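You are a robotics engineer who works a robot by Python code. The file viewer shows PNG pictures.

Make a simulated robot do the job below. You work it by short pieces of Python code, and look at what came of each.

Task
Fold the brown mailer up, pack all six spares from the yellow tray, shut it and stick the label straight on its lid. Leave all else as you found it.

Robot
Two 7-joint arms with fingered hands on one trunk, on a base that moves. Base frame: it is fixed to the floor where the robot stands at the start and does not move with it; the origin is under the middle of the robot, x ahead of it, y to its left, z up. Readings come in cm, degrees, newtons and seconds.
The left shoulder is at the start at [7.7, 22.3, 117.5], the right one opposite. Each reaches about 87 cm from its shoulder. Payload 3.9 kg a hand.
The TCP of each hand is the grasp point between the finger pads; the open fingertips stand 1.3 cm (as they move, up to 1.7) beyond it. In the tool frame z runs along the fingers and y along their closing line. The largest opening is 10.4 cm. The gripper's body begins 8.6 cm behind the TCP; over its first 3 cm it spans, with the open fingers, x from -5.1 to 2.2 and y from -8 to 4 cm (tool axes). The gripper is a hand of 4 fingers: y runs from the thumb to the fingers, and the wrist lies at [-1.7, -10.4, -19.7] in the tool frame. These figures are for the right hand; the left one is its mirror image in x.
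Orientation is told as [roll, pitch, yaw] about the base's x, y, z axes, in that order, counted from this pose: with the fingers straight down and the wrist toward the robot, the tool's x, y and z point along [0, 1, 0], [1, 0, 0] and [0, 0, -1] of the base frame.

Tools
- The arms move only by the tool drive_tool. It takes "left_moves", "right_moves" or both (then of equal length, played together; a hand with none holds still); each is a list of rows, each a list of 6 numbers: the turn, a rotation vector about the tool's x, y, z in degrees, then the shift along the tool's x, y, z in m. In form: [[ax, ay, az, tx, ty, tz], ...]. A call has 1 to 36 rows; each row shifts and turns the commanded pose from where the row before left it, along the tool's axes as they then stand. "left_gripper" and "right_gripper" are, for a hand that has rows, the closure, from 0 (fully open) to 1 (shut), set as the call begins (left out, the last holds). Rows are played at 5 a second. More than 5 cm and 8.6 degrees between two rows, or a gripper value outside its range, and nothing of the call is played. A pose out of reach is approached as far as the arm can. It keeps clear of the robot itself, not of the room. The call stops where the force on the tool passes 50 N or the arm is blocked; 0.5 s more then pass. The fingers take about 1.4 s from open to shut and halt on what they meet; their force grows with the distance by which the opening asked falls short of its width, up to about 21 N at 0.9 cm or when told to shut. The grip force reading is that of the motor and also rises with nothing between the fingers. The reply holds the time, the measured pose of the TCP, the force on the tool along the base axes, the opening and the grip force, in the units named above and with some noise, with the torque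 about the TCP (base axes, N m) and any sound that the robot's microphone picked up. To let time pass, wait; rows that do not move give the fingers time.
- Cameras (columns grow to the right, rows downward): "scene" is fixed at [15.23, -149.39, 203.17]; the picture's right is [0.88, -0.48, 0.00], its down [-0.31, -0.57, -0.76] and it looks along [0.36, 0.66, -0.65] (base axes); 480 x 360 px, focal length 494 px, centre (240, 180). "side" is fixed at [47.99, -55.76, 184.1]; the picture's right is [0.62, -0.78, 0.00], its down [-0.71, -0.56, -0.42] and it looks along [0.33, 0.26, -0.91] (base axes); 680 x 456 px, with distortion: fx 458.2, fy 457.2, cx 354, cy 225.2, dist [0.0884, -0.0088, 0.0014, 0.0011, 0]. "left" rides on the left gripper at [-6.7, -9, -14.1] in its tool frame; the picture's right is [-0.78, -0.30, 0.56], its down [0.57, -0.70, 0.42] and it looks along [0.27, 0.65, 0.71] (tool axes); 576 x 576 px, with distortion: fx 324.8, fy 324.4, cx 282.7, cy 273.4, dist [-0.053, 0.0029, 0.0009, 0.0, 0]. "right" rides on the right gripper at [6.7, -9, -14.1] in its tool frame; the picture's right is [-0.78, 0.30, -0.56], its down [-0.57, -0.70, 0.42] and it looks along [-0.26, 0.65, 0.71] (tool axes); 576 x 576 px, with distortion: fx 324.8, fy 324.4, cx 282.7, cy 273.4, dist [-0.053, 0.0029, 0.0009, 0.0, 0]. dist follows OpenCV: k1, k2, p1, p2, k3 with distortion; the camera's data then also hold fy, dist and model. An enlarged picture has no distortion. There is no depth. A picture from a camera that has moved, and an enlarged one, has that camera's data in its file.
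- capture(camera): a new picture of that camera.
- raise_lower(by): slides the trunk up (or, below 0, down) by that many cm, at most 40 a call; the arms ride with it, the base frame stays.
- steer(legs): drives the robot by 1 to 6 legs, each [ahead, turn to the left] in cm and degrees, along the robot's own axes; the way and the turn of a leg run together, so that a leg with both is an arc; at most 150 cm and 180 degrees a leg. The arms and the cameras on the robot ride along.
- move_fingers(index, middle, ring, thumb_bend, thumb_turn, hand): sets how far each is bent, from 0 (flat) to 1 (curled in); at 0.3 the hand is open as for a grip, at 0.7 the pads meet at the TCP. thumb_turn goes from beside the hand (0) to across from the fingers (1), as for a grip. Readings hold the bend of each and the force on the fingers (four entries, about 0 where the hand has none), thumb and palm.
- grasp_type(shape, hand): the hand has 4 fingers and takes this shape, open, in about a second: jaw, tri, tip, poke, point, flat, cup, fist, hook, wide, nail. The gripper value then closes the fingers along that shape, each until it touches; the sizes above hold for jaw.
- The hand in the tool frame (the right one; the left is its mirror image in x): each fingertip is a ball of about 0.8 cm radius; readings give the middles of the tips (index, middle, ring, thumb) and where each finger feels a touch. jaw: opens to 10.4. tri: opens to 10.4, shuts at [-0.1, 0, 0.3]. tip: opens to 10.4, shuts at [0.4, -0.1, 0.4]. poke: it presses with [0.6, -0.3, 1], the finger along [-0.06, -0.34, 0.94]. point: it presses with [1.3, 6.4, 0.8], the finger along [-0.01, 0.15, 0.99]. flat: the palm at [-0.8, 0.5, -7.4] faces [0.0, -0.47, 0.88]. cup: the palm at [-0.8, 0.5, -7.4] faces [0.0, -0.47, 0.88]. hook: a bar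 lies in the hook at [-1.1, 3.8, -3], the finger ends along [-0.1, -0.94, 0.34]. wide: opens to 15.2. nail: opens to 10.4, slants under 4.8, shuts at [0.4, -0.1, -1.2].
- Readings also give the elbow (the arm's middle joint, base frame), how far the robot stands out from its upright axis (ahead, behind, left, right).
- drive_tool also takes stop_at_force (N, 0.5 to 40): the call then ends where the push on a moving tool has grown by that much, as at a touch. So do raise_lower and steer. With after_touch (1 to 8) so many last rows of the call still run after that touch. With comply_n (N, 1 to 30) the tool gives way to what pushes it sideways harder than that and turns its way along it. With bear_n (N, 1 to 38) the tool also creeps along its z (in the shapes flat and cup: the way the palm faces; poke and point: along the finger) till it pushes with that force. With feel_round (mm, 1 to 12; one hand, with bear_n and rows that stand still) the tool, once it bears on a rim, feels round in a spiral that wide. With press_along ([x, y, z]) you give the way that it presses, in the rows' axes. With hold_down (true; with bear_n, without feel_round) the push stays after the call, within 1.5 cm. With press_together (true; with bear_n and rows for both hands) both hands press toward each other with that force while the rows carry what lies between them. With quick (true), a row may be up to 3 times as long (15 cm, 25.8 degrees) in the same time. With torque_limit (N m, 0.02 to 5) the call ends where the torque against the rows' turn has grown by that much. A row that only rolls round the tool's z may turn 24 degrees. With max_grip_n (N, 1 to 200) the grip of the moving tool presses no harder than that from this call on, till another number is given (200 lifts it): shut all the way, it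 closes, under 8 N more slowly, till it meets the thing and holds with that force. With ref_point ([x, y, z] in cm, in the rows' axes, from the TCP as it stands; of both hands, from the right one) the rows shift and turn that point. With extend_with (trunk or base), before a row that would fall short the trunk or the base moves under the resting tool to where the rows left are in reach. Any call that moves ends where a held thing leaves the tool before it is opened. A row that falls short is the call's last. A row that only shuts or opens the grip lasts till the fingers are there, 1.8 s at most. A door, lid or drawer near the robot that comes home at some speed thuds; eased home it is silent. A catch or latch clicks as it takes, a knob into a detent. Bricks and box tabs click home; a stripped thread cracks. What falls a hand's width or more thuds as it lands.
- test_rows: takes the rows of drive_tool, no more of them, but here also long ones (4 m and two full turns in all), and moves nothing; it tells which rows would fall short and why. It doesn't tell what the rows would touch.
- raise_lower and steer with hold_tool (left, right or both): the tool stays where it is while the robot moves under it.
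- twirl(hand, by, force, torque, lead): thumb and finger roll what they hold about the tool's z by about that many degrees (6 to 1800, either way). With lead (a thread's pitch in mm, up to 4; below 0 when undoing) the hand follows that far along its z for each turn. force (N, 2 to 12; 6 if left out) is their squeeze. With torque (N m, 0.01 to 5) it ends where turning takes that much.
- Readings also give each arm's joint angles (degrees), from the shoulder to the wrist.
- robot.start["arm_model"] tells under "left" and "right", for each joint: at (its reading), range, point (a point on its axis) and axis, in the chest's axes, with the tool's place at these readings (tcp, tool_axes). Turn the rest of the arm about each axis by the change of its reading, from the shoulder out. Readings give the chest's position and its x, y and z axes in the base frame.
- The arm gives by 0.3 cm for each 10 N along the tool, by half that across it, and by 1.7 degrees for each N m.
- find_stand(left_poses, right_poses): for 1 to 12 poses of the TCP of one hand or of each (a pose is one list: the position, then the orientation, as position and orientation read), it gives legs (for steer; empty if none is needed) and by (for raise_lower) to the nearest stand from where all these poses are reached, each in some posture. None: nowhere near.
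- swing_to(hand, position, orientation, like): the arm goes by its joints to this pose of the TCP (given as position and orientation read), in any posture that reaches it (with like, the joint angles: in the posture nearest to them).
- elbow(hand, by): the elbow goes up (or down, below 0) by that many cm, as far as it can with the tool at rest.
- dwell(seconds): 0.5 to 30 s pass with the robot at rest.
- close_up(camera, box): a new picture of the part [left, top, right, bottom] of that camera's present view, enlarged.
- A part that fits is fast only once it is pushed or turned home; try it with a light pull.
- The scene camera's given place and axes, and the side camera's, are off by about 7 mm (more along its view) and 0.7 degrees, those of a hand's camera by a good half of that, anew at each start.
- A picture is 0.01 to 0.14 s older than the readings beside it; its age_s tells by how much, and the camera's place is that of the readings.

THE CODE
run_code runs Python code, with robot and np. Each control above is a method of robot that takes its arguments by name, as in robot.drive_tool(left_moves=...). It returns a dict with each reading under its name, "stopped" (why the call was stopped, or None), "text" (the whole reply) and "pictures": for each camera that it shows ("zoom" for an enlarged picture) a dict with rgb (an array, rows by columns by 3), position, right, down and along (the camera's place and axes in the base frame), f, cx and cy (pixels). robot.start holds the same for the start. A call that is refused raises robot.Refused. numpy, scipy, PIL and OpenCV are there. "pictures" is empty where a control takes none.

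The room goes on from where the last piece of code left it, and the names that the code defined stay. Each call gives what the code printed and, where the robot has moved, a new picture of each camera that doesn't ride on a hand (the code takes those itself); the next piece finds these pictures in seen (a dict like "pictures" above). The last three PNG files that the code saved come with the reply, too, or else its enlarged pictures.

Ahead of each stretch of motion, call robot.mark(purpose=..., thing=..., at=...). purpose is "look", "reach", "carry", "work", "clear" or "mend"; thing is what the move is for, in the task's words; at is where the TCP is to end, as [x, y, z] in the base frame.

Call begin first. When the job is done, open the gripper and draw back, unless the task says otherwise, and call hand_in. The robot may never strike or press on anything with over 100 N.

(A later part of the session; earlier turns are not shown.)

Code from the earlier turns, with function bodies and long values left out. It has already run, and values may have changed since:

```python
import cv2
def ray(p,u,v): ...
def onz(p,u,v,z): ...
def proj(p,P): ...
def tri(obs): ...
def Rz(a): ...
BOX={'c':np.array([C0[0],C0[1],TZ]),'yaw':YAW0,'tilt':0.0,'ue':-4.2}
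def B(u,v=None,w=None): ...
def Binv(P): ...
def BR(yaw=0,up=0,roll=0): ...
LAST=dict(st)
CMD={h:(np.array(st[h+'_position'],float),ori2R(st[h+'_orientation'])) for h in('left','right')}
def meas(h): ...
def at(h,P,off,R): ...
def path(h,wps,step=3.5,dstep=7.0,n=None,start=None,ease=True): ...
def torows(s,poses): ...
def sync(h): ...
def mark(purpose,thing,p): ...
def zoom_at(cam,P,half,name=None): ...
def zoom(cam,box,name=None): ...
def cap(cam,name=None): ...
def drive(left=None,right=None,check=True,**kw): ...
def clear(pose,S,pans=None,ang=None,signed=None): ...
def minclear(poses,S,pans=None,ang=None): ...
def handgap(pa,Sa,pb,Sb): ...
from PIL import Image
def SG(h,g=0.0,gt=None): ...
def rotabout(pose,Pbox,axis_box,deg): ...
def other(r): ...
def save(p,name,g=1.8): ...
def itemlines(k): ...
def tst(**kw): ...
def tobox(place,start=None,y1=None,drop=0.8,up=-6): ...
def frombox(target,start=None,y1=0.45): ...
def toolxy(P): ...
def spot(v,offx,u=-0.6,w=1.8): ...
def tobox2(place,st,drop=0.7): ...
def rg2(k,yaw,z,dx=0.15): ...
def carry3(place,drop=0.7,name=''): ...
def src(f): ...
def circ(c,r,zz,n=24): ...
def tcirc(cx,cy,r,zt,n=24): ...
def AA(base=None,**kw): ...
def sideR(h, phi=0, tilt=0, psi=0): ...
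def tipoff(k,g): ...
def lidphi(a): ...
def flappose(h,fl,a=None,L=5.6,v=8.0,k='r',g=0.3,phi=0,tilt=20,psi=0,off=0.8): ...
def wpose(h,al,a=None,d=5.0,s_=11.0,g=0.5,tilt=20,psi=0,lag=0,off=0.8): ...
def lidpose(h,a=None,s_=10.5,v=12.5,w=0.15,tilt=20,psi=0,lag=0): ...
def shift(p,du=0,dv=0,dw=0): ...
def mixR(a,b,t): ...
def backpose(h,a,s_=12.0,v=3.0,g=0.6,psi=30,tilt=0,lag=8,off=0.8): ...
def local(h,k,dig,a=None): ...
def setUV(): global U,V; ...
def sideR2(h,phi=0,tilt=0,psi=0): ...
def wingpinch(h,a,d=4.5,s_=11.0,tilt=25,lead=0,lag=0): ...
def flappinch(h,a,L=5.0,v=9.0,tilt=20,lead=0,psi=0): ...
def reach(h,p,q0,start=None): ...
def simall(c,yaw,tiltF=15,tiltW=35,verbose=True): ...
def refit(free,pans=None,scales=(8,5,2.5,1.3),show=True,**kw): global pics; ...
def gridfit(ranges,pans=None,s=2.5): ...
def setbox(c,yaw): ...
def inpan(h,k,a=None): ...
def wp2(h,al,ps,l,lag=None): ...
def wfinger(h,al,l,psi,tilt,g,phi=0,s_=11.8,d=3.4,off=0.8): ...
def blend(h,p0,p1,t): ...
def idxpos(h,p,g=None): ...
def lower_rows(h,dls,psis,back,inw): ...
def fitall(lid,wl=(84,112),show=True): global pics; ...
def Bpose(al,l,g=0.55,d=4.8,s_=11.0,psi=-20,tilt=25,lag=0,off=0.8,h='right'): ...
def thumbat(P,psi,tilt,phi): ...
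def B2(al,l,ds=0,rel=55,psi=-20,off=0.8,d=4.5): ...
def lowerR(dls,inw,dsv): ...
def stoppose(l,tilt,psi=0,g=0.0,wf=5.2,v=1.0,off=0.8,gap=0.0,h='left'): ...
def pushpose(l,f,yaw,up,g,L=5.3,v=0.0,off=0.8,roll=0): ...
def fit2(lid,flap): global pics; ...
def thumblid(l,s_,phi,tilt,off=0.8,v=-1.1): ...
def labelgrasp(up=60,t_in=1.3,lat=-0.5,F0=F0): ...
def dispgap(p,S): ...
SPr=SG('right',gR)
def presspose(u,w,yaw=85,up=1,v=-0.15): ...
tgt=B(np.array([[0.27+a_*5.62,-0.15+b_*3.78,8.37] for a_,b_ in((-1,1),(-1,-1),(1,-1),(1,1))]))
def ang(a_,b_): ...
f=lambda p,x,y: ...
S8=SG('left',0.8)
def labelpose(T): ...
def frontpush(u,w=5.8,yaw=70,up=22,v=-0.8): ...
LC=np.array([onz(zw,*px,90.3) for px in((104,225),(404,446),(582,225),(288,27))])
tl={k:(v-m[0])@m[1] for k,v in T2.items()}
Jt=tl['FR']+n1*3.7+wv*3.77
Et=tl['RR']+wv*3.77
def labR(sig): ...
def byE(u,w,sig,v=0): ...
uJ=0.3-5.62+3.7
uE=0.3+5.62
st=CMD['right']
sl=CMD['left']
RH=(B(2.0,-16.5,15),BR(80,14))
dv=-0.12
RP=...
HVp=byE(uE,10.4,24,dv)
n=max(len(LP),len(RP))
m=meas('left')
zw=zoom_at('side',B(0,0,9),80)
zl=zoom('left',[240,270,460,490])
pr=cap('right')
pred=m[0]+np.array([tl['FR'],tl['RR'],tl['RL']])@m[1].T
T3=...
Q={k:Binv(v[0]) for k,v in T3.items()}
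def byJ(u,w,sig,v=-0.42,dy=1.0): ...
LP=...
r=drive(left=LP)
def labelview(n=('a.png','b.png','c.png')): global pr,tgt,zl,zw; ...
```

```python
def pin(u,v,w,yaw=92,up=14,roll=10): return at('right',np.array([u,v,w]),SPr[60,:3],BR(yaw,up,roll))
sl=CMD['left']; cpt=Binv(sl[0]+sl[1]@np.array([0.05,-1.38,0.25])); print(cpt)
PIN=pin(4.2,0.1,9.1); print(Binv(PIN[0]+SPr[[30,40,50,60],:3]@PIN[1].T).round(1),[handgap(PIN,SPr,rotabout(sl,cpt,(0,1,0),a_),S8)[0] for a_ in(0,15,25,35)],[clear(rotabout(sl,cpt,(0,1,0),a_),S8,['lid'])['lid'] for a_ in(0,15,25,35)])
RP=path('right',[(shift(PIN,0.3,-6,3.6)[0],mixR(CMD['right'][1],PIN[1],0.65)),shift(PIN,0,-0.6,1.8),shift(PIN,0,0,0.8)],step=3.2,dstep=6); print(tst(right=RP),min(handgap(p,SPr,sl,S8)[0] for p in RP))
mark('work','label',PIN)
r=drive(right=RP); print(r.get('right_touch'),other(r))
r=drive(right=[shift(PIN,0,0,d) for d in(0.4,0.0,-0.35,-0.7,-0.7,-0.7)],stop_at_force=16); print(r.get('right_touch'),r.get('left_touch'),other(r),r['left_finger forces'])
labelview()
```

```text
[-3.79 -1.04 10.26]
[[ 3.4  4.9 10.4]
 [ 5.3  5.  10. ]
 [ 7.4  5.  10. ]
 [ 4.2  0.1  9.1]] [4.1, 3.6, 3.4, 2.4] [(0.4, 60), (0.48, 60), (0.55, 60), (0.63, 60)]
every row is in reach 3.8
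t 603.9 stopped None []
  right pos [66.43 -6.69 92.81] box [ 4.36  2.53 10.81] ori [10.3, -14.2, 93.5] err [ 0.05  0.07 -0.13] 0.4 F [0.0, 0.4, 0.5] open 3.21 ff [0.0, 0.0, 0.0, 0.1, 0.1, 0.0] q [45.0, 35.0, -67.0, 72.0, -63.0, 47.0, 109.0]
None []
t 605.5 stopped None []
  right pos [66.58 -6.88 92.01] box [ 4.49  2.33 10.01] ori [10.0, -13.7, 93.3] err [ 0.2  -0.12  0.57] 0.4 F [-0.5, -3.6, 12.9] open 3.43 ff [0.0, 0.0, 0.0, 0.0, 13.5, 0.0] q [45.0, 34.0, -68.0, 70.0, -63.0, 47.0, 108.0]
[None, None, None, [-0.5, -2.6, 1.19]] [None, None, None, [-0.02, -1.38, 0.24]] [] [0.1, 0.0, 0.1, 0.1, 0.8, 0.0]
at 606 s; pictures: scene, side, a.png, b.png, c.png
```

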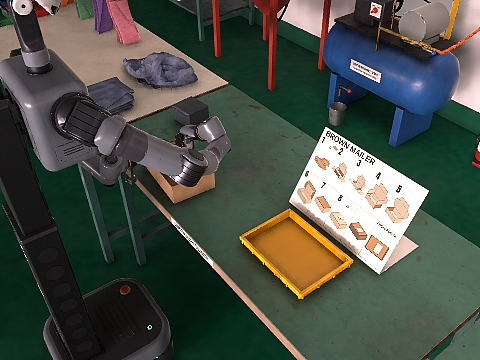

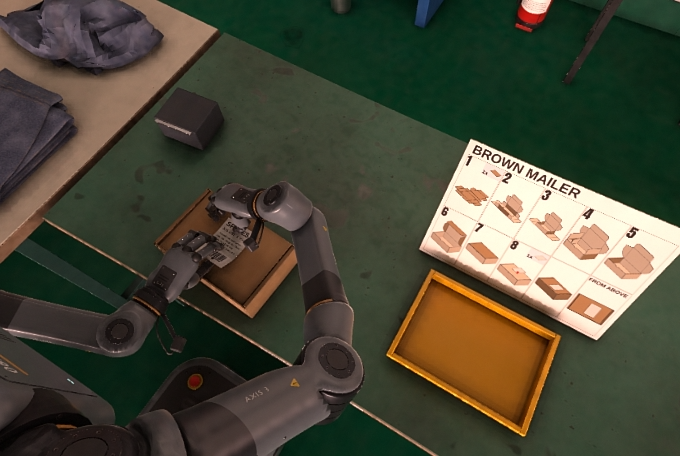

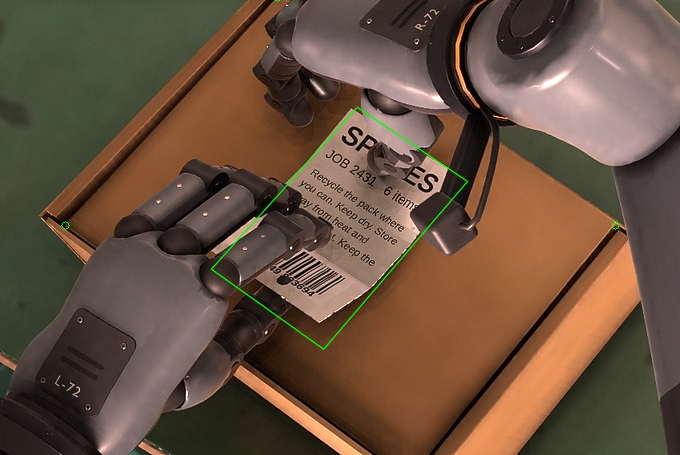

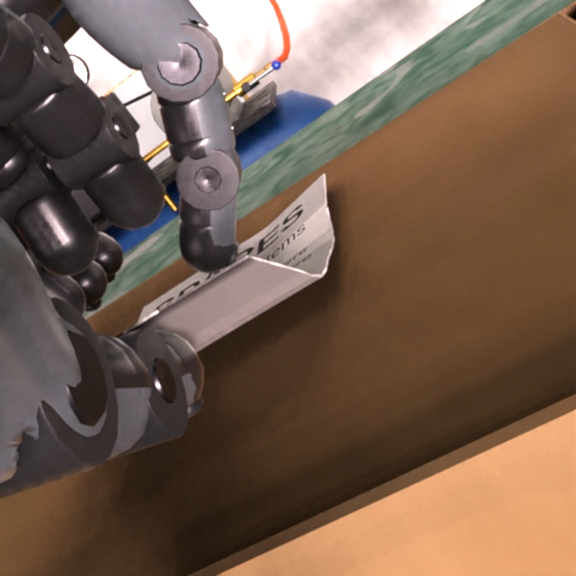

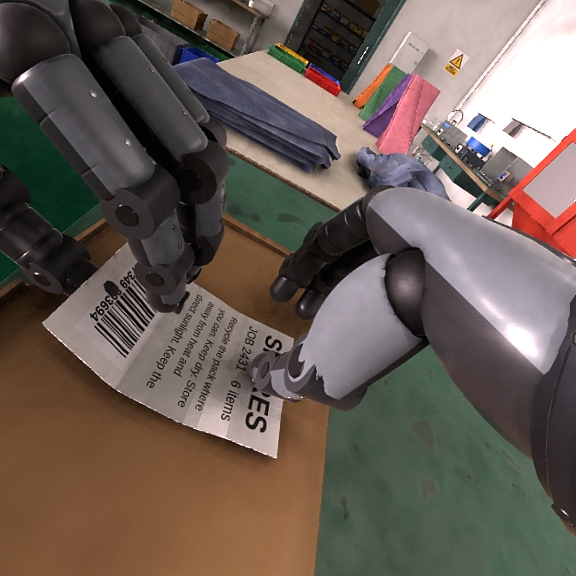

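```python
rows=[rotabout(sl,cpt,(0,1,0),a_) for a_ in(4,9,14,19,23,26)]
mark('clear','label',shift(rows[-1],-3,0,1))
r=drive(left=rows,stop_at_force=8); print(r.get('left_touch'),r.get('right_touch'),other(r),r['left_fingertips'],r['right_ft_force'])
labelview(); save(zoom('right',[20,210,300,490]),'c.png',1.6)
```

```text
t 608.1 stopped None []
  left pos [ 59.73 -10.46  93.08] box [-2.59 -0.77 11.08] ori [3.2, -21.1, 6.8] err [-0.02  0.27  0.1 ] 0.4 F [-0.3, 0.9, 0.2] open 2.06 ff [0.0, 0.0, 0.0, 0.1, 0.4, 0.1] q [-4.0, 26.0, -64.0, 114.0, -49.0, -71.0, 76.0]
[None, None, None, [0.01, -1.79, -0.66]] [None, None, None, [-0.76, -2.64, 1.15]] [] [[-0.86, 1.73, 0.4], [1.11, 1.83, 0.39], [3.04, 1.88, 0.0], [0.03, -2.09, 0.26]] [-2.7, -2.0, 13.8]
at 608 s; pictures: scene, side, a.png, b.png, c.png
```

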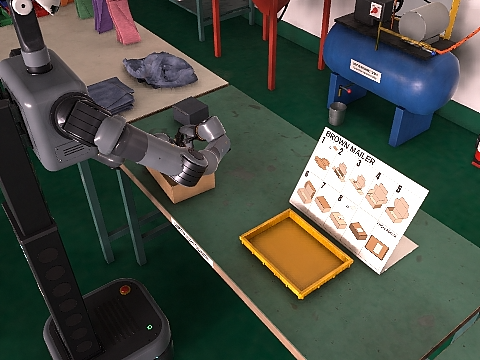

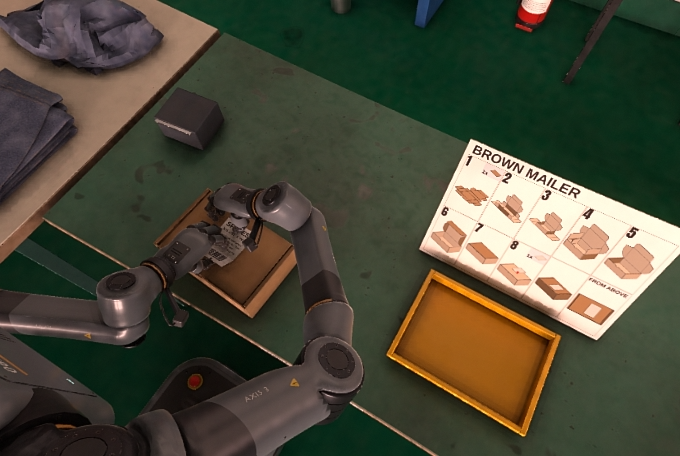

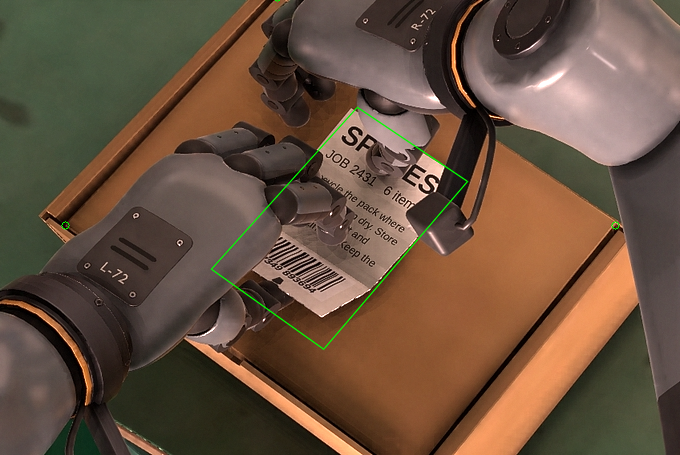

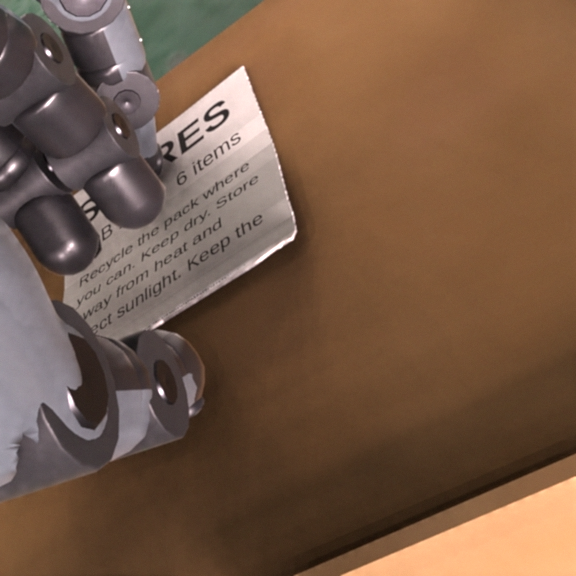

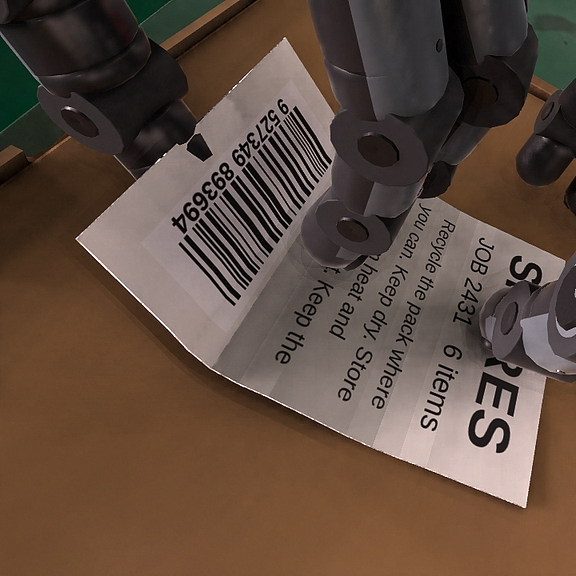

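```python
s1=CMD['left']; c2=Binv(s1[0]+s1[1]@np.array([0.01,-1.79,-0.66])); print(c2)
rows=[shift(rotabout(s1,c2,(0,1,0),a_),-b_,0,0) for a_,b_ in((5,0.1),(10,0.4),(14,0.9),(15,1.6),(15,2.4),(15,3.0))]
print([clear(p,S8,['lid','front'])['lid'][0] for p in rows],min(handgap(CMD['right'],SPr,p,S8)[0] for p in rows))
r=drive(left=rows,stop_at_force=4); print(r.get('left_touch'),r.get('right_touch'),other(r),r['left_fingertips'],r['right_ft_force'])
labelview(); save(zoom('right',[0,190,300,490]),'c.png',1.6)
```

```text
[-4.49 -1.16 10.96]
[0.54, 0.53, 0.53, 0.53, 0.53, 0.53] 2.8
t 609.9 stopped None []
  left pos [ 56.67 -10.86  92.5 ] box [-5.67 -0.96 10.5 ] ori [4.0, -6.3, 6.6] err [-0.03  0.08  0.01] 0.5 F [0.0, 0.9, 0.1] open 1.98 ff [0.0, 0.0, 0.1, 0.1, 0.0, 0.0] q [-4.0, 23.0, -62.0, 120.0, -33.0, -80.0, 64.0]
None [None, None, None, [-0.63, -2.71, 1.19]] [] [[-0.86, 1.73, 0.4], [1.11, 1.83, 0.39], [3.04, 1.88, 0.0], [0.01, -1.9, 0.37]] [-1.6, -1.9, 13.2]
at 610 s; pictures: scene, side, a.png, b.png, c.png
```

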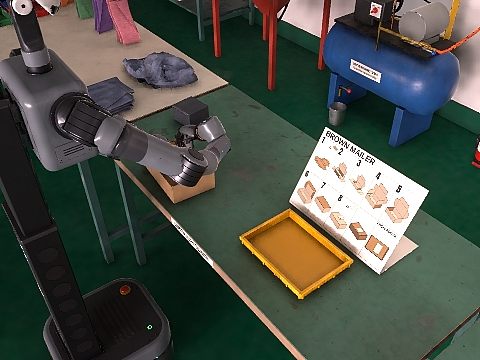

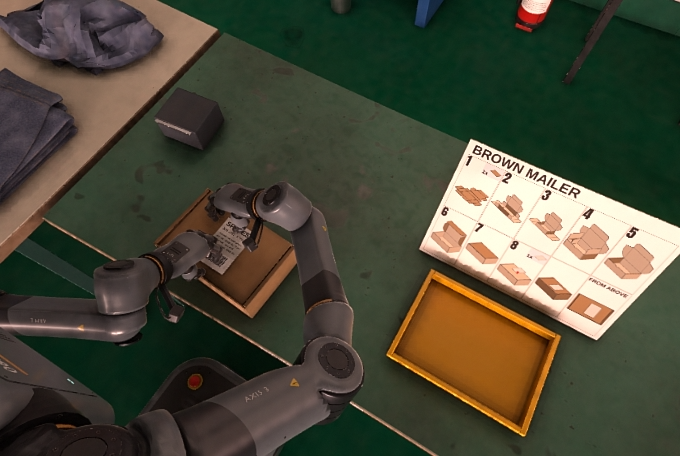

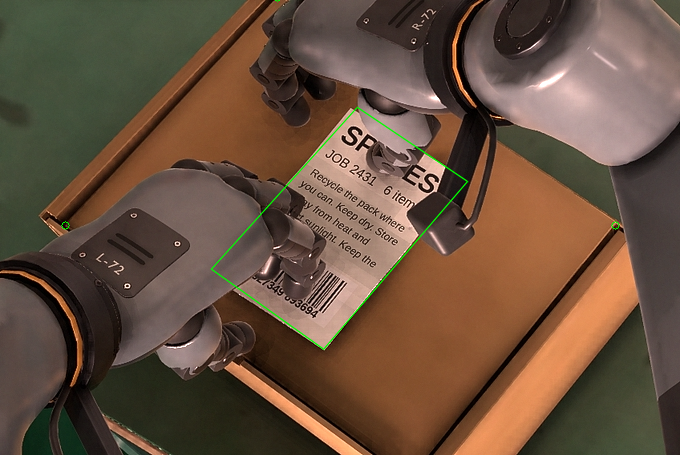

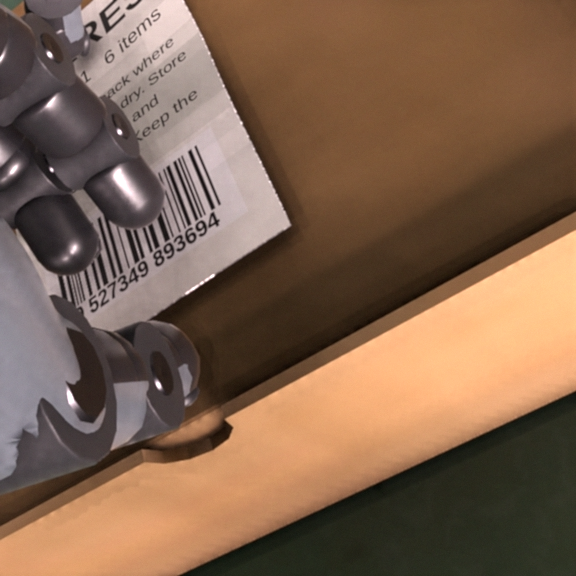

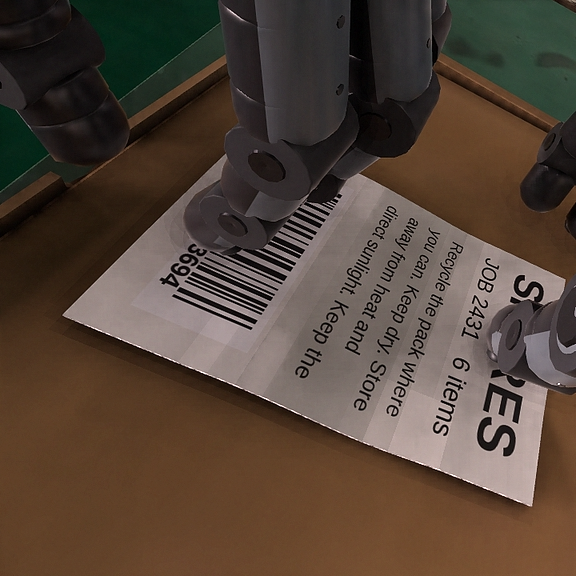

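```python
print(BOX)
for h in ['left','right']:
    print(h, Binv(CMD[h][0]) if isinstance(CMD[h],(tuple,list)) else CMD[h])
labelview()
```

```text
{'c': array([62.26, -9.51, 82.  ]), 'yaw': 3.9124999999999988, 'tilt': 0, 'ue': -6.000509865942042, 'roll': 0}
left [-5.64 -1.04 10.49]
right [4.3  2.46 9.44]
at 610 s; pictures: a.png, b.png, c.png
```

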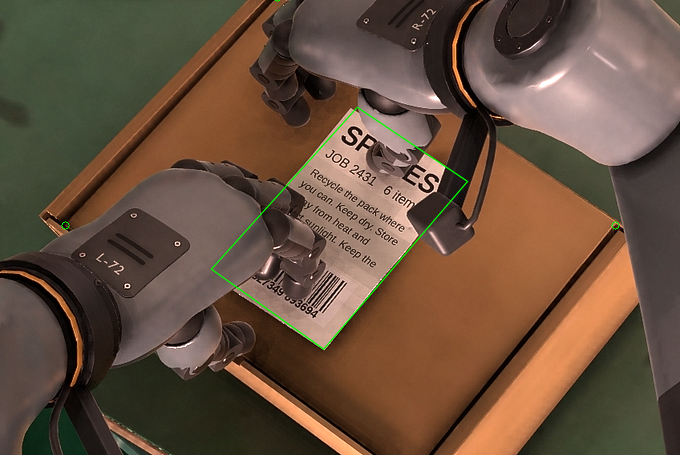

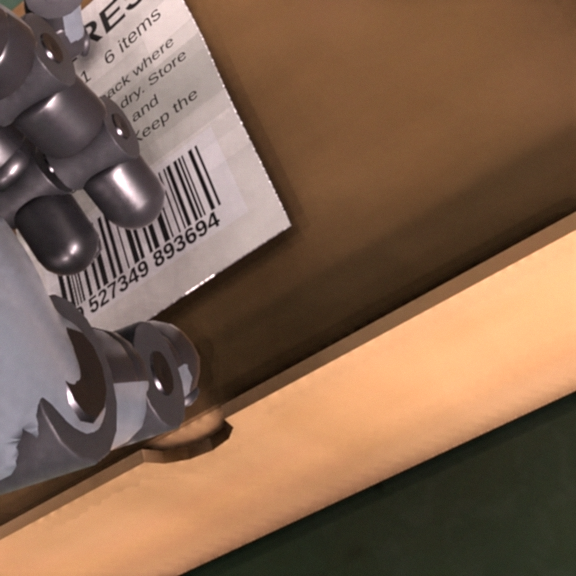

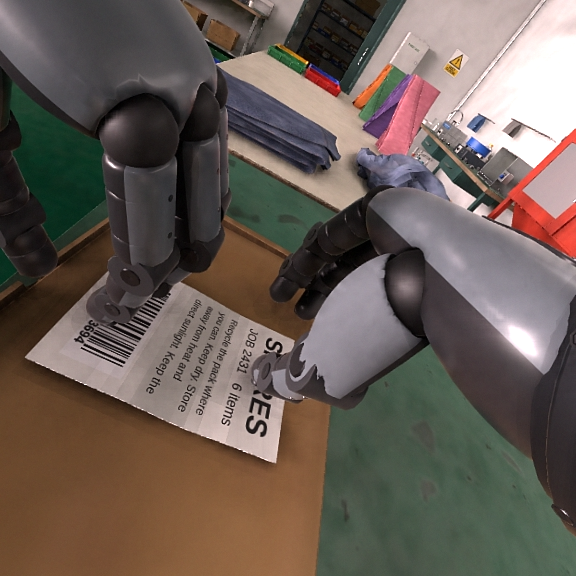

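```python
print(LAST['text'][:3000] if isinstance(LAST,dict) and 'text' in LAST else type(LAST))
print(S8.shape)
for h,S in (('left',S8),('right',SPr)):
    p,R=CMD[h]
    W=Binv(p+S[:,:3]@R.T)
    low=W[:,2]-S[:,3]
    for i in np.argsort(low)[:10]: print(h,i,W[i].round(2),round(S[i,3],2),round(low[i],2))
```

```text
t: 609.9
left_position: [56.67, -10.86, 92.5]
left_orientation: [4.0, -6.3, 6.6]
left_ft_force: [0.0, 0.9, 0.1]
left_torque: [0.03, 0.01, 0.02]
left_opening: 1.98
left_gripper_force: 0.1
left_shape: jaw
left_bend: [0.61, 0.62, 0.62, 0.62, 1.0]
left_finger forces: [0.0, 0.0, 0.1, 0.1, 0.0, 0.0]
left_fingertips: [[-0.86, 1.73, 0.4], [1.11, 1.83, 0.39], [3.04, 1.88, 0.0], [0.01, -1.9, 0.37]]
left_joint angles: [-4.3, 23.4, -62.4, 119.6, -33.3, -80.4, 63.5]
left_elbow: [21.65, 13.83, 105.91]
right_position: [66.34, -6.75, 92.03]
right_orientation: [10.0, -13.7, 93.3]
right_ft_force: [-1.6, -1.9, 13.2]
right_torque: [-0.33, -0.09, -0.08]
right_opening: 3.29
right_gripper_force: 0.1
right_shape: jaw
right_bend: [0.57, 0.57, 0.57, 0.57, 1.0]
right_finger forces: [0.0, 0.0, 0.0, 0.0, 13.7, 0.0]
right_fingertips: [[0.92, 2.43, 0.43], [-1.06, 2.52, 0.39], [-3.16, 2.53, 0.01], [0.03, -2.52, 0.28]]
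right_touch: [-, -, -, [-0.63, -2.71, 1.19]]
right_joint angles: [44.7, 34.1, -67.9, 70.4, -63.1, 46.8, 108.1]
right_elbow: [52.74, -47.53, 117.09]
left joints allow a turn about the tool's z of: [310.0, -60.0]
trunk travel left (down, up): [-78.8, 15.2]
robot x, y, heading: [19.51, -18.46, 7.1]
stands out: [57.9, 24.4, 38.4, 40.7]
chest position: [19.41, -18.14, 133.5]
chest axes: [[0.9923, 0.1236, 0.0016], [-0.1236, 0.9923, 0.0004], [-0.0016, -0.0006, 1.0]]
(61, 4)
left 60 [-7.52 -1.1   9.88] 0.85 9.03
left 30 [-3.77 -1.72 10.21] 0.85 9.36
left 40 [-3.81  0.17 10.25] 0.85 9.4
left 50 [-3.97  2.14 10.74] 0.85 9.89
left 59 [-7.92 -1.22 10.86] 0.94 9.92
left 29 [-3.5  -1.84 11.29] 0.89 10.4
left 39 [-3.36  0.12 11.44] 0.89 10.55
left 58 [-8.33 -1.35 11.83] 1.02 10.81
left 49 [-3.6   2.13 11.86] 0.89 10.97
left 28 [-3.23 -1.96 12.37] 0.92 11.45
right 60 [4.2 0.1 8.4] 0.85 7.55
right 59 [ 4.34 -0.36  9.33] 0.94 8.39
right 50 [7.4  4.99 9.29] 0.85 8.44
right 40 [5.31 5.03 9.31] 0.85 8.46
right 30 [3.41 4.89 9.73] 0.85 8.88
right 58 [ 4.49 -0.82 10.26] 1.02 9.24
right 49 [ 7.63  5.12 10.41] 0.89 9.52
right 39 [ 5.51  5.23 10.52] 0.89 9.64
right 29 [ 3.55  4.92 10.82] 0.89 9.93
right 57 [ 4.63 -1.28 11.19] 1.11 10.08
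at 610 s; pictures: none, as the robot has not moved
```

```python
print(Binv(LC).round(2))
def lows(h,S,pose,idx=(60,30,40,50)):
    p,R=pose; W=Binv(p+S[:,:3]@R.T)
    return [(W[i,:2].round(2).tolist(),round(W[i,2]-S[i,3],2)) for i in idx]
def gap(pl,Sl,pr_,Sr):
    A=pl[0]+Sl[:,:3]@pl[1].T; Bq=pr_[0]+Sr[:,:3]@pr_[1].T
    d=np.linalg.norm(A[:,None]-Bq[None],axis=2)-Sl[:,3][:,None]-Sr[:,3][None]
    i,j=np.unravel_index(d.argmin(),d.shape); return round(d.min(),2),i,j
mr=meas('right')
print('now',gap(CMD['left'],S8,mr,SPr))
for up in (0,3,6,10,15,20):
  for roll in (0,4):
    for yaw in (0,-15):
        ps=at('left',np.array([-3.6,-0.0,9.1]),SG('right',0.8)[60,:3],BR(yaw,up,roll))
        print(up,roll,yaw,gap(ps,S8,mr,SPr),lows('left',S8,ps))
```

```text
[[ -7.76  11.59   8.3 ]
 [ -7.94 -11.71   8.3 ]
 [  8.37 -11.64   8.3 ]
 [  8.53  11.76   8.3 ]]
now (np.float64(4.77), np.int64(35), np.int64(53))
0 0 0 (np.float64(0.44), np.int64(45), np.int64(27)) [([-3.6, 0.0], np.float64(8.25)), ([0.13, -0.79], np.float64(8.26)), ([0.18, 1.1], np.float64(8.16)), ([0.16, 3.1], np.float64(8.52))]
0 0 -15 (np.float64(0.3), np.int64(35), np.int64(54)) [([-3.6, -0.0], np.float64(8.25)), ([-0.21, -1.73], np.float64(8.26)), ([0.33, 0.09], np.float64(8.16)), ([0.83, 2.02], np.float64(8.52))]
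0 4 0 (np.float64(0.7), np.int64(45), np.int64(27)) [([-3.6, -0.0], np.float64(8.25)), ([0.13, -0.79], np.float64(8.21)), ([0.18, 1.1], np.float64(8.24)), ([0.16, 3.07], np.float64(8.74))]
0 4 -15 (np.float64(0.23), np.int64(35), np.int64(54)) [([-3.6, -0.0], np.float64(8.25)), ([-0.21, -1.73], np.float64(8.21)), ([0.33, 0.09], np.float64(8.24)), ([0.82, 2.0], np.float64(8.74))]
3 0 0 (np.float64(0.65), np.int64(45), np.int64(27)) [([-3.6, -0.0], np.float64(8.25)), ([0.12, -0.79], np.float64(8.46)), ([0.18, 1.1], np.float64(8.36)), ([0.14, 3.1], np.float64(8.72))]
3 0 -15 (np.float64(0.52), np.int64(35), np.int64(54)) [([-3.6, -0.0], np.float64(8.25)), ([-0.21, -1.73], np.float64(8.46)), ([0.33, 0.09], np.float64(8.36)), ([0.81, 2.03], np.float64(8.72))]
3 4 0 (np.float64(0.92), np.int64(45), np.int64(27)) [([-3.6, -0.0], np.float64(8.25)), ([0.12, -0.8], np.float64(8.4)), ([0.18, 1.09], np.float64(8.44)), ([0.14, 3.06], np.float64(8.93))]
3 4 -15 (np.float64(0.46), np.int64(35), np.int64(54)) [([-3.6, -0.0], np.float64(8.25)), ([-0.21, -1.74], np.float64(8.4)), ([0.33, 0.08], np.float64(8.44)), ([0.8, 1.99], np.float64(8.93))]
6 0 0 (np.float64(0.9), np.int64(45), np.int64(27)) [([-3.6, -0.0], np.float64(8.25)), ([0.1, -0.79], np.float64(8.65)), ([0.16, 1.1], np.float64(8.56)), ([0.11, 3.1], np.float64(8.91))]
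6 0 -15 (np.float64(0.79), np.int64(35), np.int64(54)) [([-3.6, -0.0], np.float64(8.25)), ([-0.23, -1.72], np.float64(8.65)), ([0.32, 0.09], np.float64(8.56)), ([0.78, 2.03], np.float64(8.91))]
6 4 0 (np.float64(1.15), np.int64(45), np.int64(25)) [([-3.6, -0.0], np.float64(8.25)), ([0.1, -0.82], np.float64(8.6)), ([0.16, 1.08], np.float64(8.63)), ([0.11, 3.05], np.float64(9.13))]
6 4 -15 (np.float64(0.74), np.int64(35), np.int64(54)) [([-3.6, -0.0], np.float64(8.25)), ([-0.23, -1.75], np.float64(8.6)), ([0.31, 0.06], np.float64(8.63)), ([0.77, 1.98], np.float64(9.13))]
10 0 0 (np.float64(1.22), np.int64(45), np.int64(25)) [([-3.6, -0.0], np.float64(8.25)), ([0.07, -0.79], np.float64(8.91)), ([0.13, 1.1], np.float64(8.82)), ([0.05, 3.1], np.float64(9.17))]
10 0 -15 (np.float64(1.21), np.int64(35), np.int64(54)) [([-3.6, -0.0], np.float64(8.25)), ([-0.26, -1.71], np.float64(8.91)), ([0.29, 0.1], np.float64(8.82)), ([0.73, 2.05], np.float64(9.17))]
10 4 0 (np.float64(1.42), np.int64(45), np.int64(24)) [([-3.6, -0.0], np.float64(8.25)), ([0.07, -0.83], np.float64(8.85)), ([0.13, 1.06], np.float64(8.89)), ([0.05, 3.03], np.float64(9.38))]
10 4 -15 (np.float64(1.17), np.int64(35), np.int64(54)) [([-3.6, -0.0], np.float64(8.25)), ([-0.27, -1.75], np.float64(8.85)), ([0.28, 0.06], np.float64(8.89)), ([0.71, 1.98], np.float64(9.38))]
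15 0 0 (np.float64(1.64), np.int64(45), np.int64(24)) [([-3.6, -0.0], np.float64(8.25)), ([-0.0, -0.79], np.float64(9.23)), ([0.07, 1.1], np.float64(9.14)), ([-0.04, 3.1], np.float64(9.48))]
15 0 -15 (np.float64(1.71), np.int64(35), np.int64(53)) [([-3.6, -0.0], np.float64(8.25)), ([-0.33, -1.69], np.float64(9.23)), ([0.23, 0.11], np.float64(9.14)), ([0.64, 2.07], np.float64(9.48))]
15 4 0 (np.float64(1.79), np.int64(45), np.int64(24)) [([-3.6, -0.0], np.float64(8.25)), ([-0.0, -0.86], np.float64(9.17)), ([0.07, 1.04], np.float64(9.22)), ([-0.04, 3.01], np.float64(9.7))]
15 4 -15 (np.float64(1.66), np.int64(35), np.int64(53)) [([-3.6, -0.0], np.float64(8.25)), ([-0.35, -1.76], np.float64(9.17)), ([0.21, 0.05], np.float64(9.22)), ([0.61, 1.98], np.float64(9.7))]
20 0 0 (np.float64(2.09), np.int64(45), np.int64(24)) [([-3.6, -0.0], np.float64(8.25)), ([-0.1, -0.79], np.float64(9.54)), ([-0.02, 1.1], np.float64(9.46)), ([-0.16, 3.1], np.float64(9.79))]
20 0 -15 (np.float64(1.97), np.int64(45), np.int64(24)) [([-3.6, -0.0], np.float64(8.25)), ([-0.43, -1.67], np.float64(9.54)), ([0.14, 0.14], np.float64(9.46)), ([0.52, 2.1], np.float64(9.79))]
20 4 0 (np.float64(2.25), np.int64(45), np.int64(24)) [([-3.6, -0.0], np.float64(8.25)), ([-0.1, -0.88], np.float64(9.48)), ([-0.02, 1.01], np.float64(9.53)), ([-0.16, 2.99], np.float64(10.0))]
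20 4 -15 (np.float64(2.21), np.int64(35), np.int64(53)) [([-3.6, -0.0], np.float64(8.25)), ([-0.45, -1.75], np.float64(9.48)), ([0.12, 0.05], np.float64(9.53)), ([0.49, 1.99], np.float64(10.0))]
at 610 s; pictures: none, as the robot has not moved
```

```python
TH=SG('right',0.8)[60,:3]
def lpin(u,v,w,yaw=2,up=13,roll=4): return at('left',np.array([u,v,w]),TH,BR(yaw,up,roll))
P1=path('left',[lpin(-6.0,-0.6,10.5,up=9),lpin(-4.2,-0.1,10.3),lpin(-4.0,0,9.8)],step=1.2,dstep=3)
print(len(P1),[gap(p,S8,meas('right'),SPr)[0] for p in P1])
mark('work','label',lpin(-4.0,0,8.9))
r=drive(left=P1)
P2=[lpin(-4.0,0,w) for w in np.arange(9.6,8.19,-0.15)]
r=drive(left=P2,stop_at_force=9)
print(r['left_finger forces'],r['right_finger forces'],lows('left',S8,meas('left')))
labelview()
```

```text
5 [np.float64(4.45), np.float64(3.8), np.float64(2.9), np.float64(2.16), np.float64(1.96)]
t 611.3 stopped None []
  left pos [60.1  -9.67 92.71] box [-2.16 -0.01 10.71] ori [4.0, -13.3, 5.1] err [ 0.06 -0.01  0.07] 0.4 F [-0.8, -0.1, -0.2] open 1.98 ff [0.0, 0.0, 0.0, 0.0, 0.0, 0.1] q [-2.0, 26.0, -61.0, 117.0, -36.0, -73.0, 67.0]
t 614.0 stopped stopped in row 10 (left hand): the force on the tool changed by as much as was asked; the commanded pose now lies on the row's line, as far along as the tool got []
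  left pos [60.16 -9.43 91.69] box [-2.09  0.22  9.69] ori [4.0, -13.1, 5.1] err [0. 0. 0.] 0.0 F [-0.1, 1.3, 1.8] open 2.11 ff [0.0, 0.0, 0.1, 0.0, 1.7, 0.1] q [-2.0, 26.0, -61.0, 115.0, -37.0, -72.0, 68.0]
[0.0, 0.0, 0.1, 0.0, 1.7, 0.1] [0.1, 0.0, 0.0, 0.0, 3.6, 0.0] [([-3.87, 0.22], np.float64(8.0)), ([-0.21, -0.5], np.float64(8.8)), ([-0.21, 1.4], np.float64(8.84)), ([-0.38, 3.36], np.float64(9.32))]
at 614 s; pictures: scene, side, a.png, b.png, c.png
```

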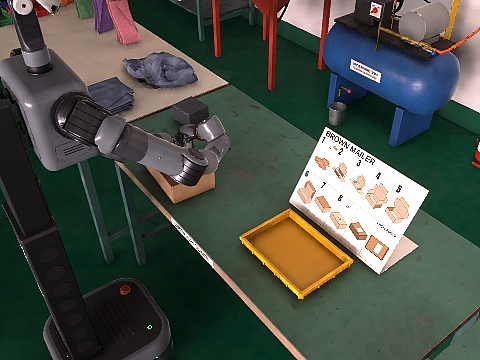

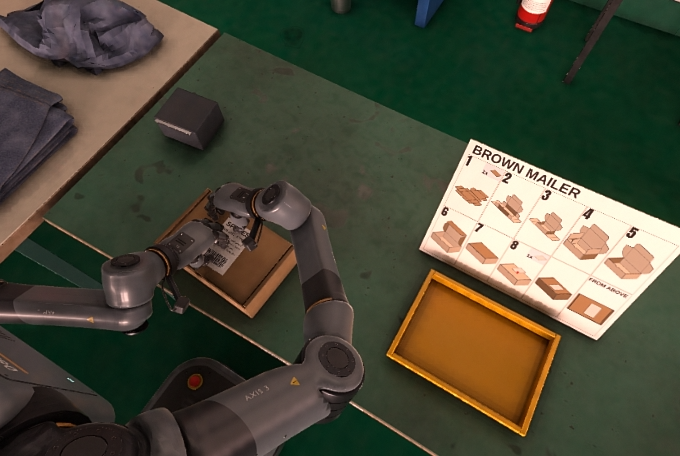

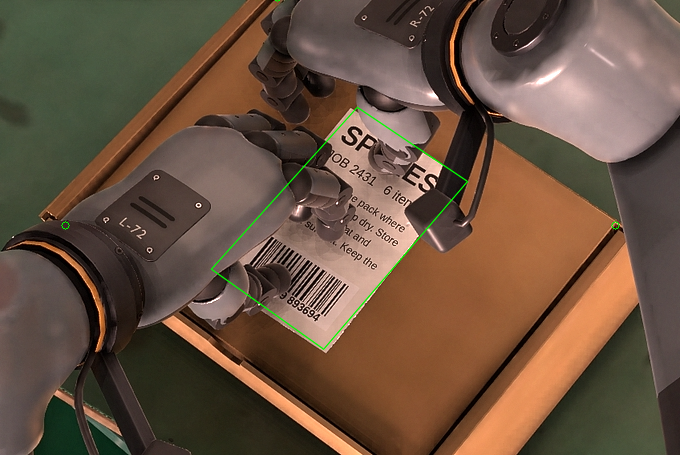

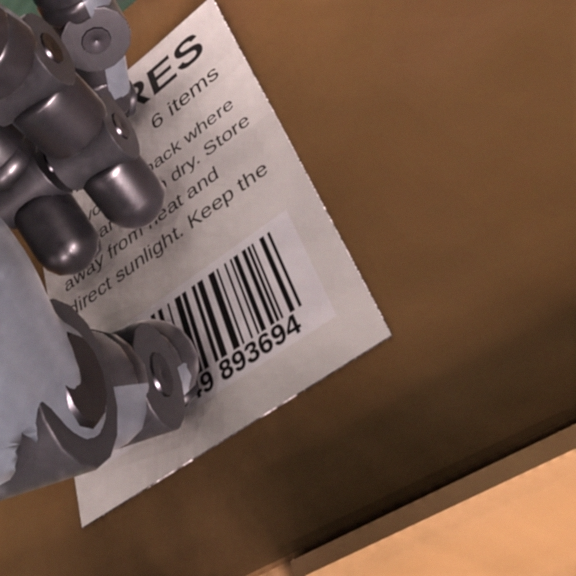

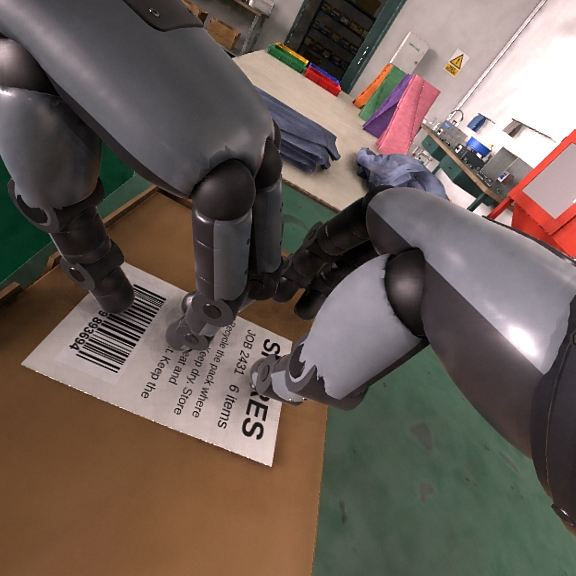

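```python
for h in ('left','right'): print(h,Binv(CMD[h][0]).round(2),Binv(meas(h)[0]).round(2),LAST[h+'_ft_force'],LAST[h+'_orientation'])
print(lows('right',SPr,meas('right')))
print(LAST['text'][:600])
```

```text
left [-2.09  0.22  9.69] [-2.09  0.22  9.69] [-0.1, 1.3, 1.8] [4.0, -13.1, 5.1]
right [4.3  2.46 9.44] [ 4.47  2.5  10.06] [0.3, 1.2, 3.1] [9.8, -13.6, 93.3]
[([4.37, 0.14], np.float64(8.18)), ([3.59, 4.93], np.float64(9.48)), ([5.49, 5.06], np.float64(9.08)), ([7.58, 5.02], np.float64(9.08))]
t: 614.0
left_position: [60.16, -9.43, 91.69]
left_orientation: [4.0, -13.1, 5.1]
left_ft_force: [-0.1, 1.3, 1.8]
left_torque: [0.0, 0.02, 0.02]
left_opening: 2.11
left_gripper_force: 0.0
left_shape: jaw
left_bend: [0.61, 0.62, 0.62, 0.61, 1.0]
left_finger forces: [0.0, 0.0, 0.1, 0.0, 1.7, 0.1]
left_fingertips: [[-0.86, 1.73, 0.4], [1.11, 1.83, 0.39], [3.04, 1.88, 0.0], [0.01, -1.9, 0.37]]
left_touch: [-, -, -, [-0.39, -2.13, 1.3]]
left_joint angles: [-2.4, 26.3, -61.2, 115.3, -37.1, -72.0, 68.2]
left_elbow: [22.71, 15.26, 106.51]
right_position: [66.55, -6.71, 92.06]
right_orientation: [9.8, 
at 614 s; pictures: none, as the robot has not moved
```

```python
sync('right')
L0=CMD['left']; R0_=CMD['right']
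PL=[shift(L0,dw=-d) for d in (0.2,0.4,0.5,0.5,0.5,0.5)]
PR=[shift(R0_,dv=-dv,dw=d) for dv,d in ((0,0),(0,0.2),(0,0.6),(0.1,1.3),(0.4,2.3),(1.0,3.4))]
mark('work','label',PL[-1])
r=drive(left=PL,right=PR)
print(r['left_finger forces'],r['right_finger forces'],lows('left',S8,meas('left')))
labelview()
```

```text
t 616.2 stopped None []
  left pos [60.14 -9.44 91.64] box [-2.11  0.22  9.64] ori [3.7, -13.2, 5.0] err [-0.02 -0.01  0.45] 0.4 F [-1.4, 0.2, 11.0] open 2.15 ff [0.0, 0.1, 0.1, 0.1, 10.6, 0.0] q [-2.0, 26.0, -61.0, 115.0, -37.0, -72.0, 68.0]
  right pos [66.68 -7.67 95.32] box [ 4.54  1.54 13.32] ori [9.7, -13.7, 93.3] err [ 0.06  0.04 -0.14] 0.1 F [1.0, -0.5, 0.3] open 3.27 ff [0.0, 0.1, 0.1, 0.0, 0.1, 0.1] q [46.0, 38.0, -67.0, 76.0, -63.0, 48.0, 112.0]
[0.0, 0.1, 0.1, 0.1, 10.6, 0.0] [0.0, 0.1, 0.1, 0.0, 0.1, 0.1] [([-3.89, 0.21], np.float64(7.94)), ([-0.24, -0.51], np.float64(8.76)), ([-0.23, 1.38], np.float64(8.79)), ([-0.4, 3.35], np.float64(9.26))]
at 616 s; pictures: scene, side, a.png, b.png, c.png
```

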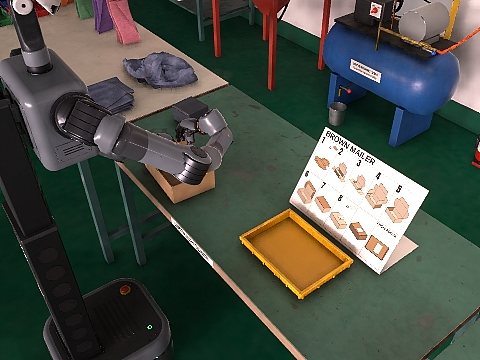

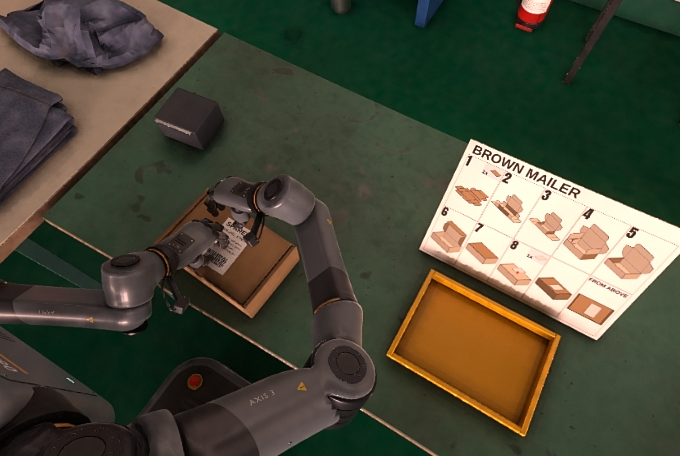

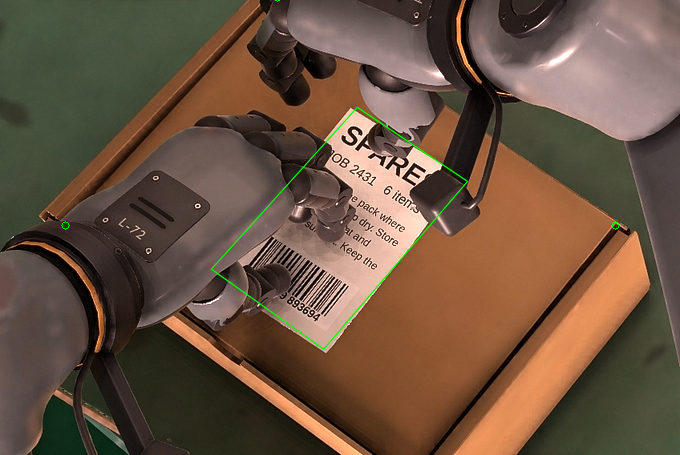

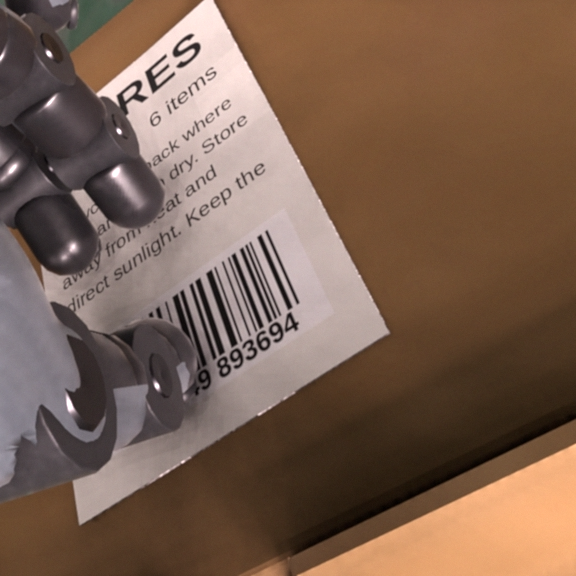

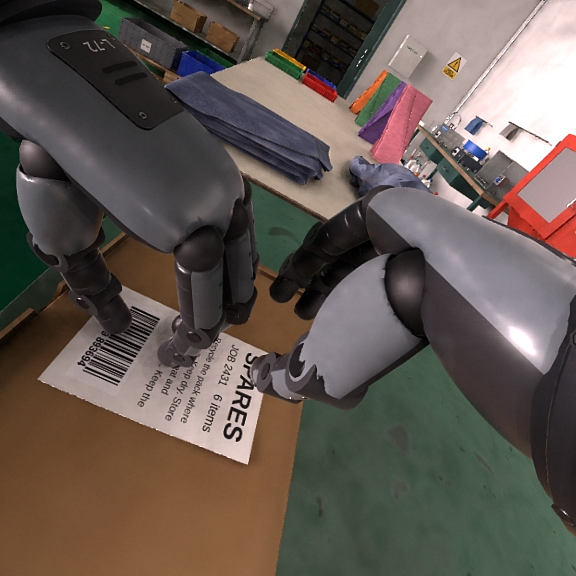

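```python
z1=zoom('right',[20,260,300,540]); save(z1,'a.png',1.6)
z2=zoom('left',[230,200,430,400]); save(z2,'b.png',1.6)
z3=zoom_at('side',B(0.3,0,8.3),57); save(z3,'c.png',1.6)
```

```text
at 616 s; pictures: a.png, b.png, c.png
```

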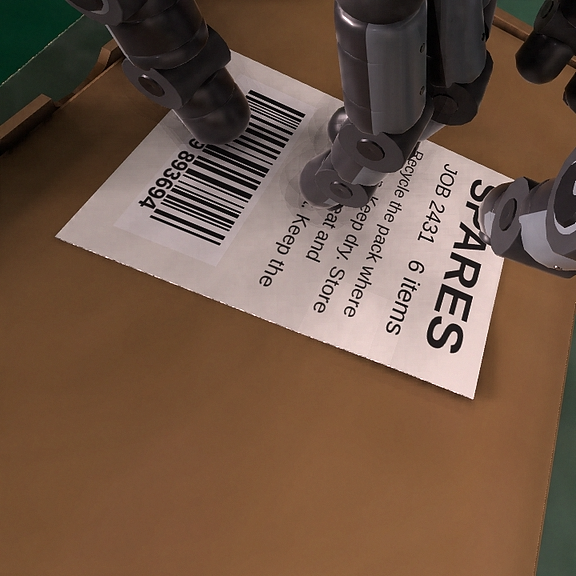

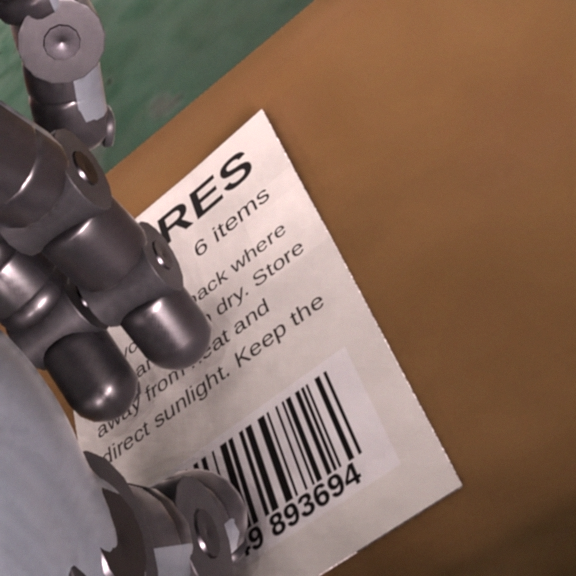

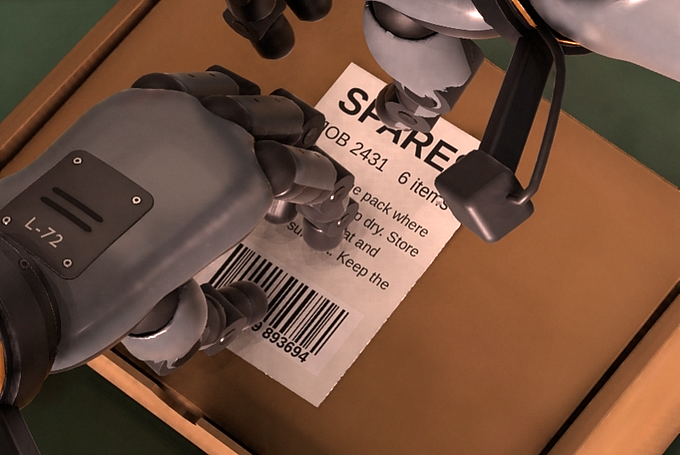

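```python
try:
    for nm,a,b in (('far-right',(473,399),(262,109)),('near-right',(55,237),(463,485))):
        o=tri([(z1,*a),(z2,*b)]); print(nm,o, Binv(o[0] if isinstance(o,tuple) else o).round(2))
except Exception as e: print(e)
def edgepts(z,p0,p1,n=24,half=10):
    g=cv2.GaussianBlur(z['rgb'].astype(np.float32)[...,2],(0,0),1.0)
    p0=np.array(p0,float);p1=np.array(p1,float);d=(p1-p0)/np.linalg.norm(p1-p0);nn=np.array([-d[1],d[0]])
    out=[]
    for t in np.linspace(0.02,0.98,n):
        c=p0+(p1-p0)*t; s=np.linspace(-half,half,81); pts=c+s[:,None]*nn
        v=cv2.remap(g,pts[:,0].astype(np.float32)[None],pts[:,1].astype(np.float32)[None],cv2.INTER_LINEAR)[0]
        k=np.abs(np.gradient(v)).argmax(); out.append((t,s[k],*(c+s[k]*nn)))
    return np.array(out)
E1=edgepts(z1,(55,237),(473,399),half=14); E2=edgepts(z2,(463,485),(262,109),half=14)
print(E1[:,1].round(1)); print(E2[:,1].round(1))
for z,E in ((z1,E1),(z2,E2)):
    print(np.array([Binv(onz(z,x,y,90.3)) for x,y in E[::2,2:]])[:,:2].round(2).T)
```

```text
far-right (array([ 68.38, -12.71,  90.46]), [0.01, 0.01]) [ 5.9  -3.61  8.46]
near-right (array([ 57.25, -13.88,  90.09]), [0.0, 0.0]) [-5.29 -4.01  8.09]
[ 0.3 -0.4  0.3  0.   0.3  0.7  0.7  1.   1.   1.4  0.7  1.   1.   1.4  0.7  0.7  0.   0.3  0.3 -0.4  0.   0.  -0.4  0. ]
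[-0.4 -0.4 -0.4  0.   0.3  0.   0.7  0.3  0.3  0.3  0.7  0.7  0.3  0.7  0.3  0.7  0.7  0.3  0.3 -0.4  0.3  0.7  0.3  0. ]
[[-5.02 -4.19 -3.35 -2.48 -1.59 -0.69  0.23  1.18  2.14  3.13  4.14  5.17]
 [-4.09 -4.05 -4.01 -3.97 -3.94 -3.88 -3.84 -3.79 -3.72 -3.68 -3.62 -3.56]]
[[-5.28 -4.67 -4.01 -3.31 -2.56 -1.74 -0.85  0.11  1.16  2.32  3.58  4.99]
 [-4.06 -4.04 -4.02 -3.99 -3.96 -3.93 -3.88 -3.84 -3.8  -3.75 -3.69 -3.63]]
at 616 s; pictures: none, as the robot has not moved
```

```python
def plane(z,a,b):
    o,r1=ray(z,*a); _,r2=ray(z,*b); n=np.cross(r1,r2); return o,n/np.linalg.norm(n)
def edgefit(z,p0,p1,ch=0,half=10,n=20):
    g=cv2.GaussianBlur(z['rgb'].astype(np.float32)[...,ch],(0,0),1.0)
    p0=np.array(p0,float);p1=np.array(p1,float);d=(p1-p0)/np.linalg.norm(p1-p0);nn=np.array([-d[1],d[0]]);Q=[]
    for t in np.linspace(0.05,0.95,n):
        c=p0+(p1-p0)*t; s=np.linspace(-half,half,81); pts=c+s[:,None]*nn
        v=cv2.remap(g,pts[:,0].astype(np.float32)[None],pts[:,1].astype(np.float32)[None],cv2.INTER_LINEAR,borderMode=cv2.BORDER_REPLICATE)[0]
        Q.append(c+s[np.abs(np.gradient(v)).argmax()]*nn)
    Q=np.array(Q); m=Q.mean(0); dd=np.linalg.svd(Q-m)[2][0]; L=np.linalg.norm(p1-p0)/2
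    return m-dd*L,m+dd*L,np.abs((Q-m)@np.array([-dd[1],dd[0]])).max()
a1,b1,e1=edgefit(z1,(572,320),(534,570)); a2,b2,e2=edgefit(z2,(120,166),(310,5)); print(e1,e2)
o1,n1=plane(z1,a1,b1)
for q in (a2,b2):
    o,r=ray(z2,*q); t=(o1-o)@n1/(r@n1); print('hinge edge',Binv(o+r*t).round(2))
print('thumb touch, left',Binv(meas('left')[0]+meas('left')[1]@np.array(LAST['left_touch'][3],float)) if isinstance(LAST.get('left_touch'),list) else LAST.get('left_touch'))
```

```text
0.6832649956045754 0.5565575324523533
hinge edge [8.55 1.   8.39]
hinge edge [ 8.56 -5.93  8.36]
thumb touch, left [-3.94 -0.19  7.98]
at 616 s; pictures: none, as the robot has not moved
```

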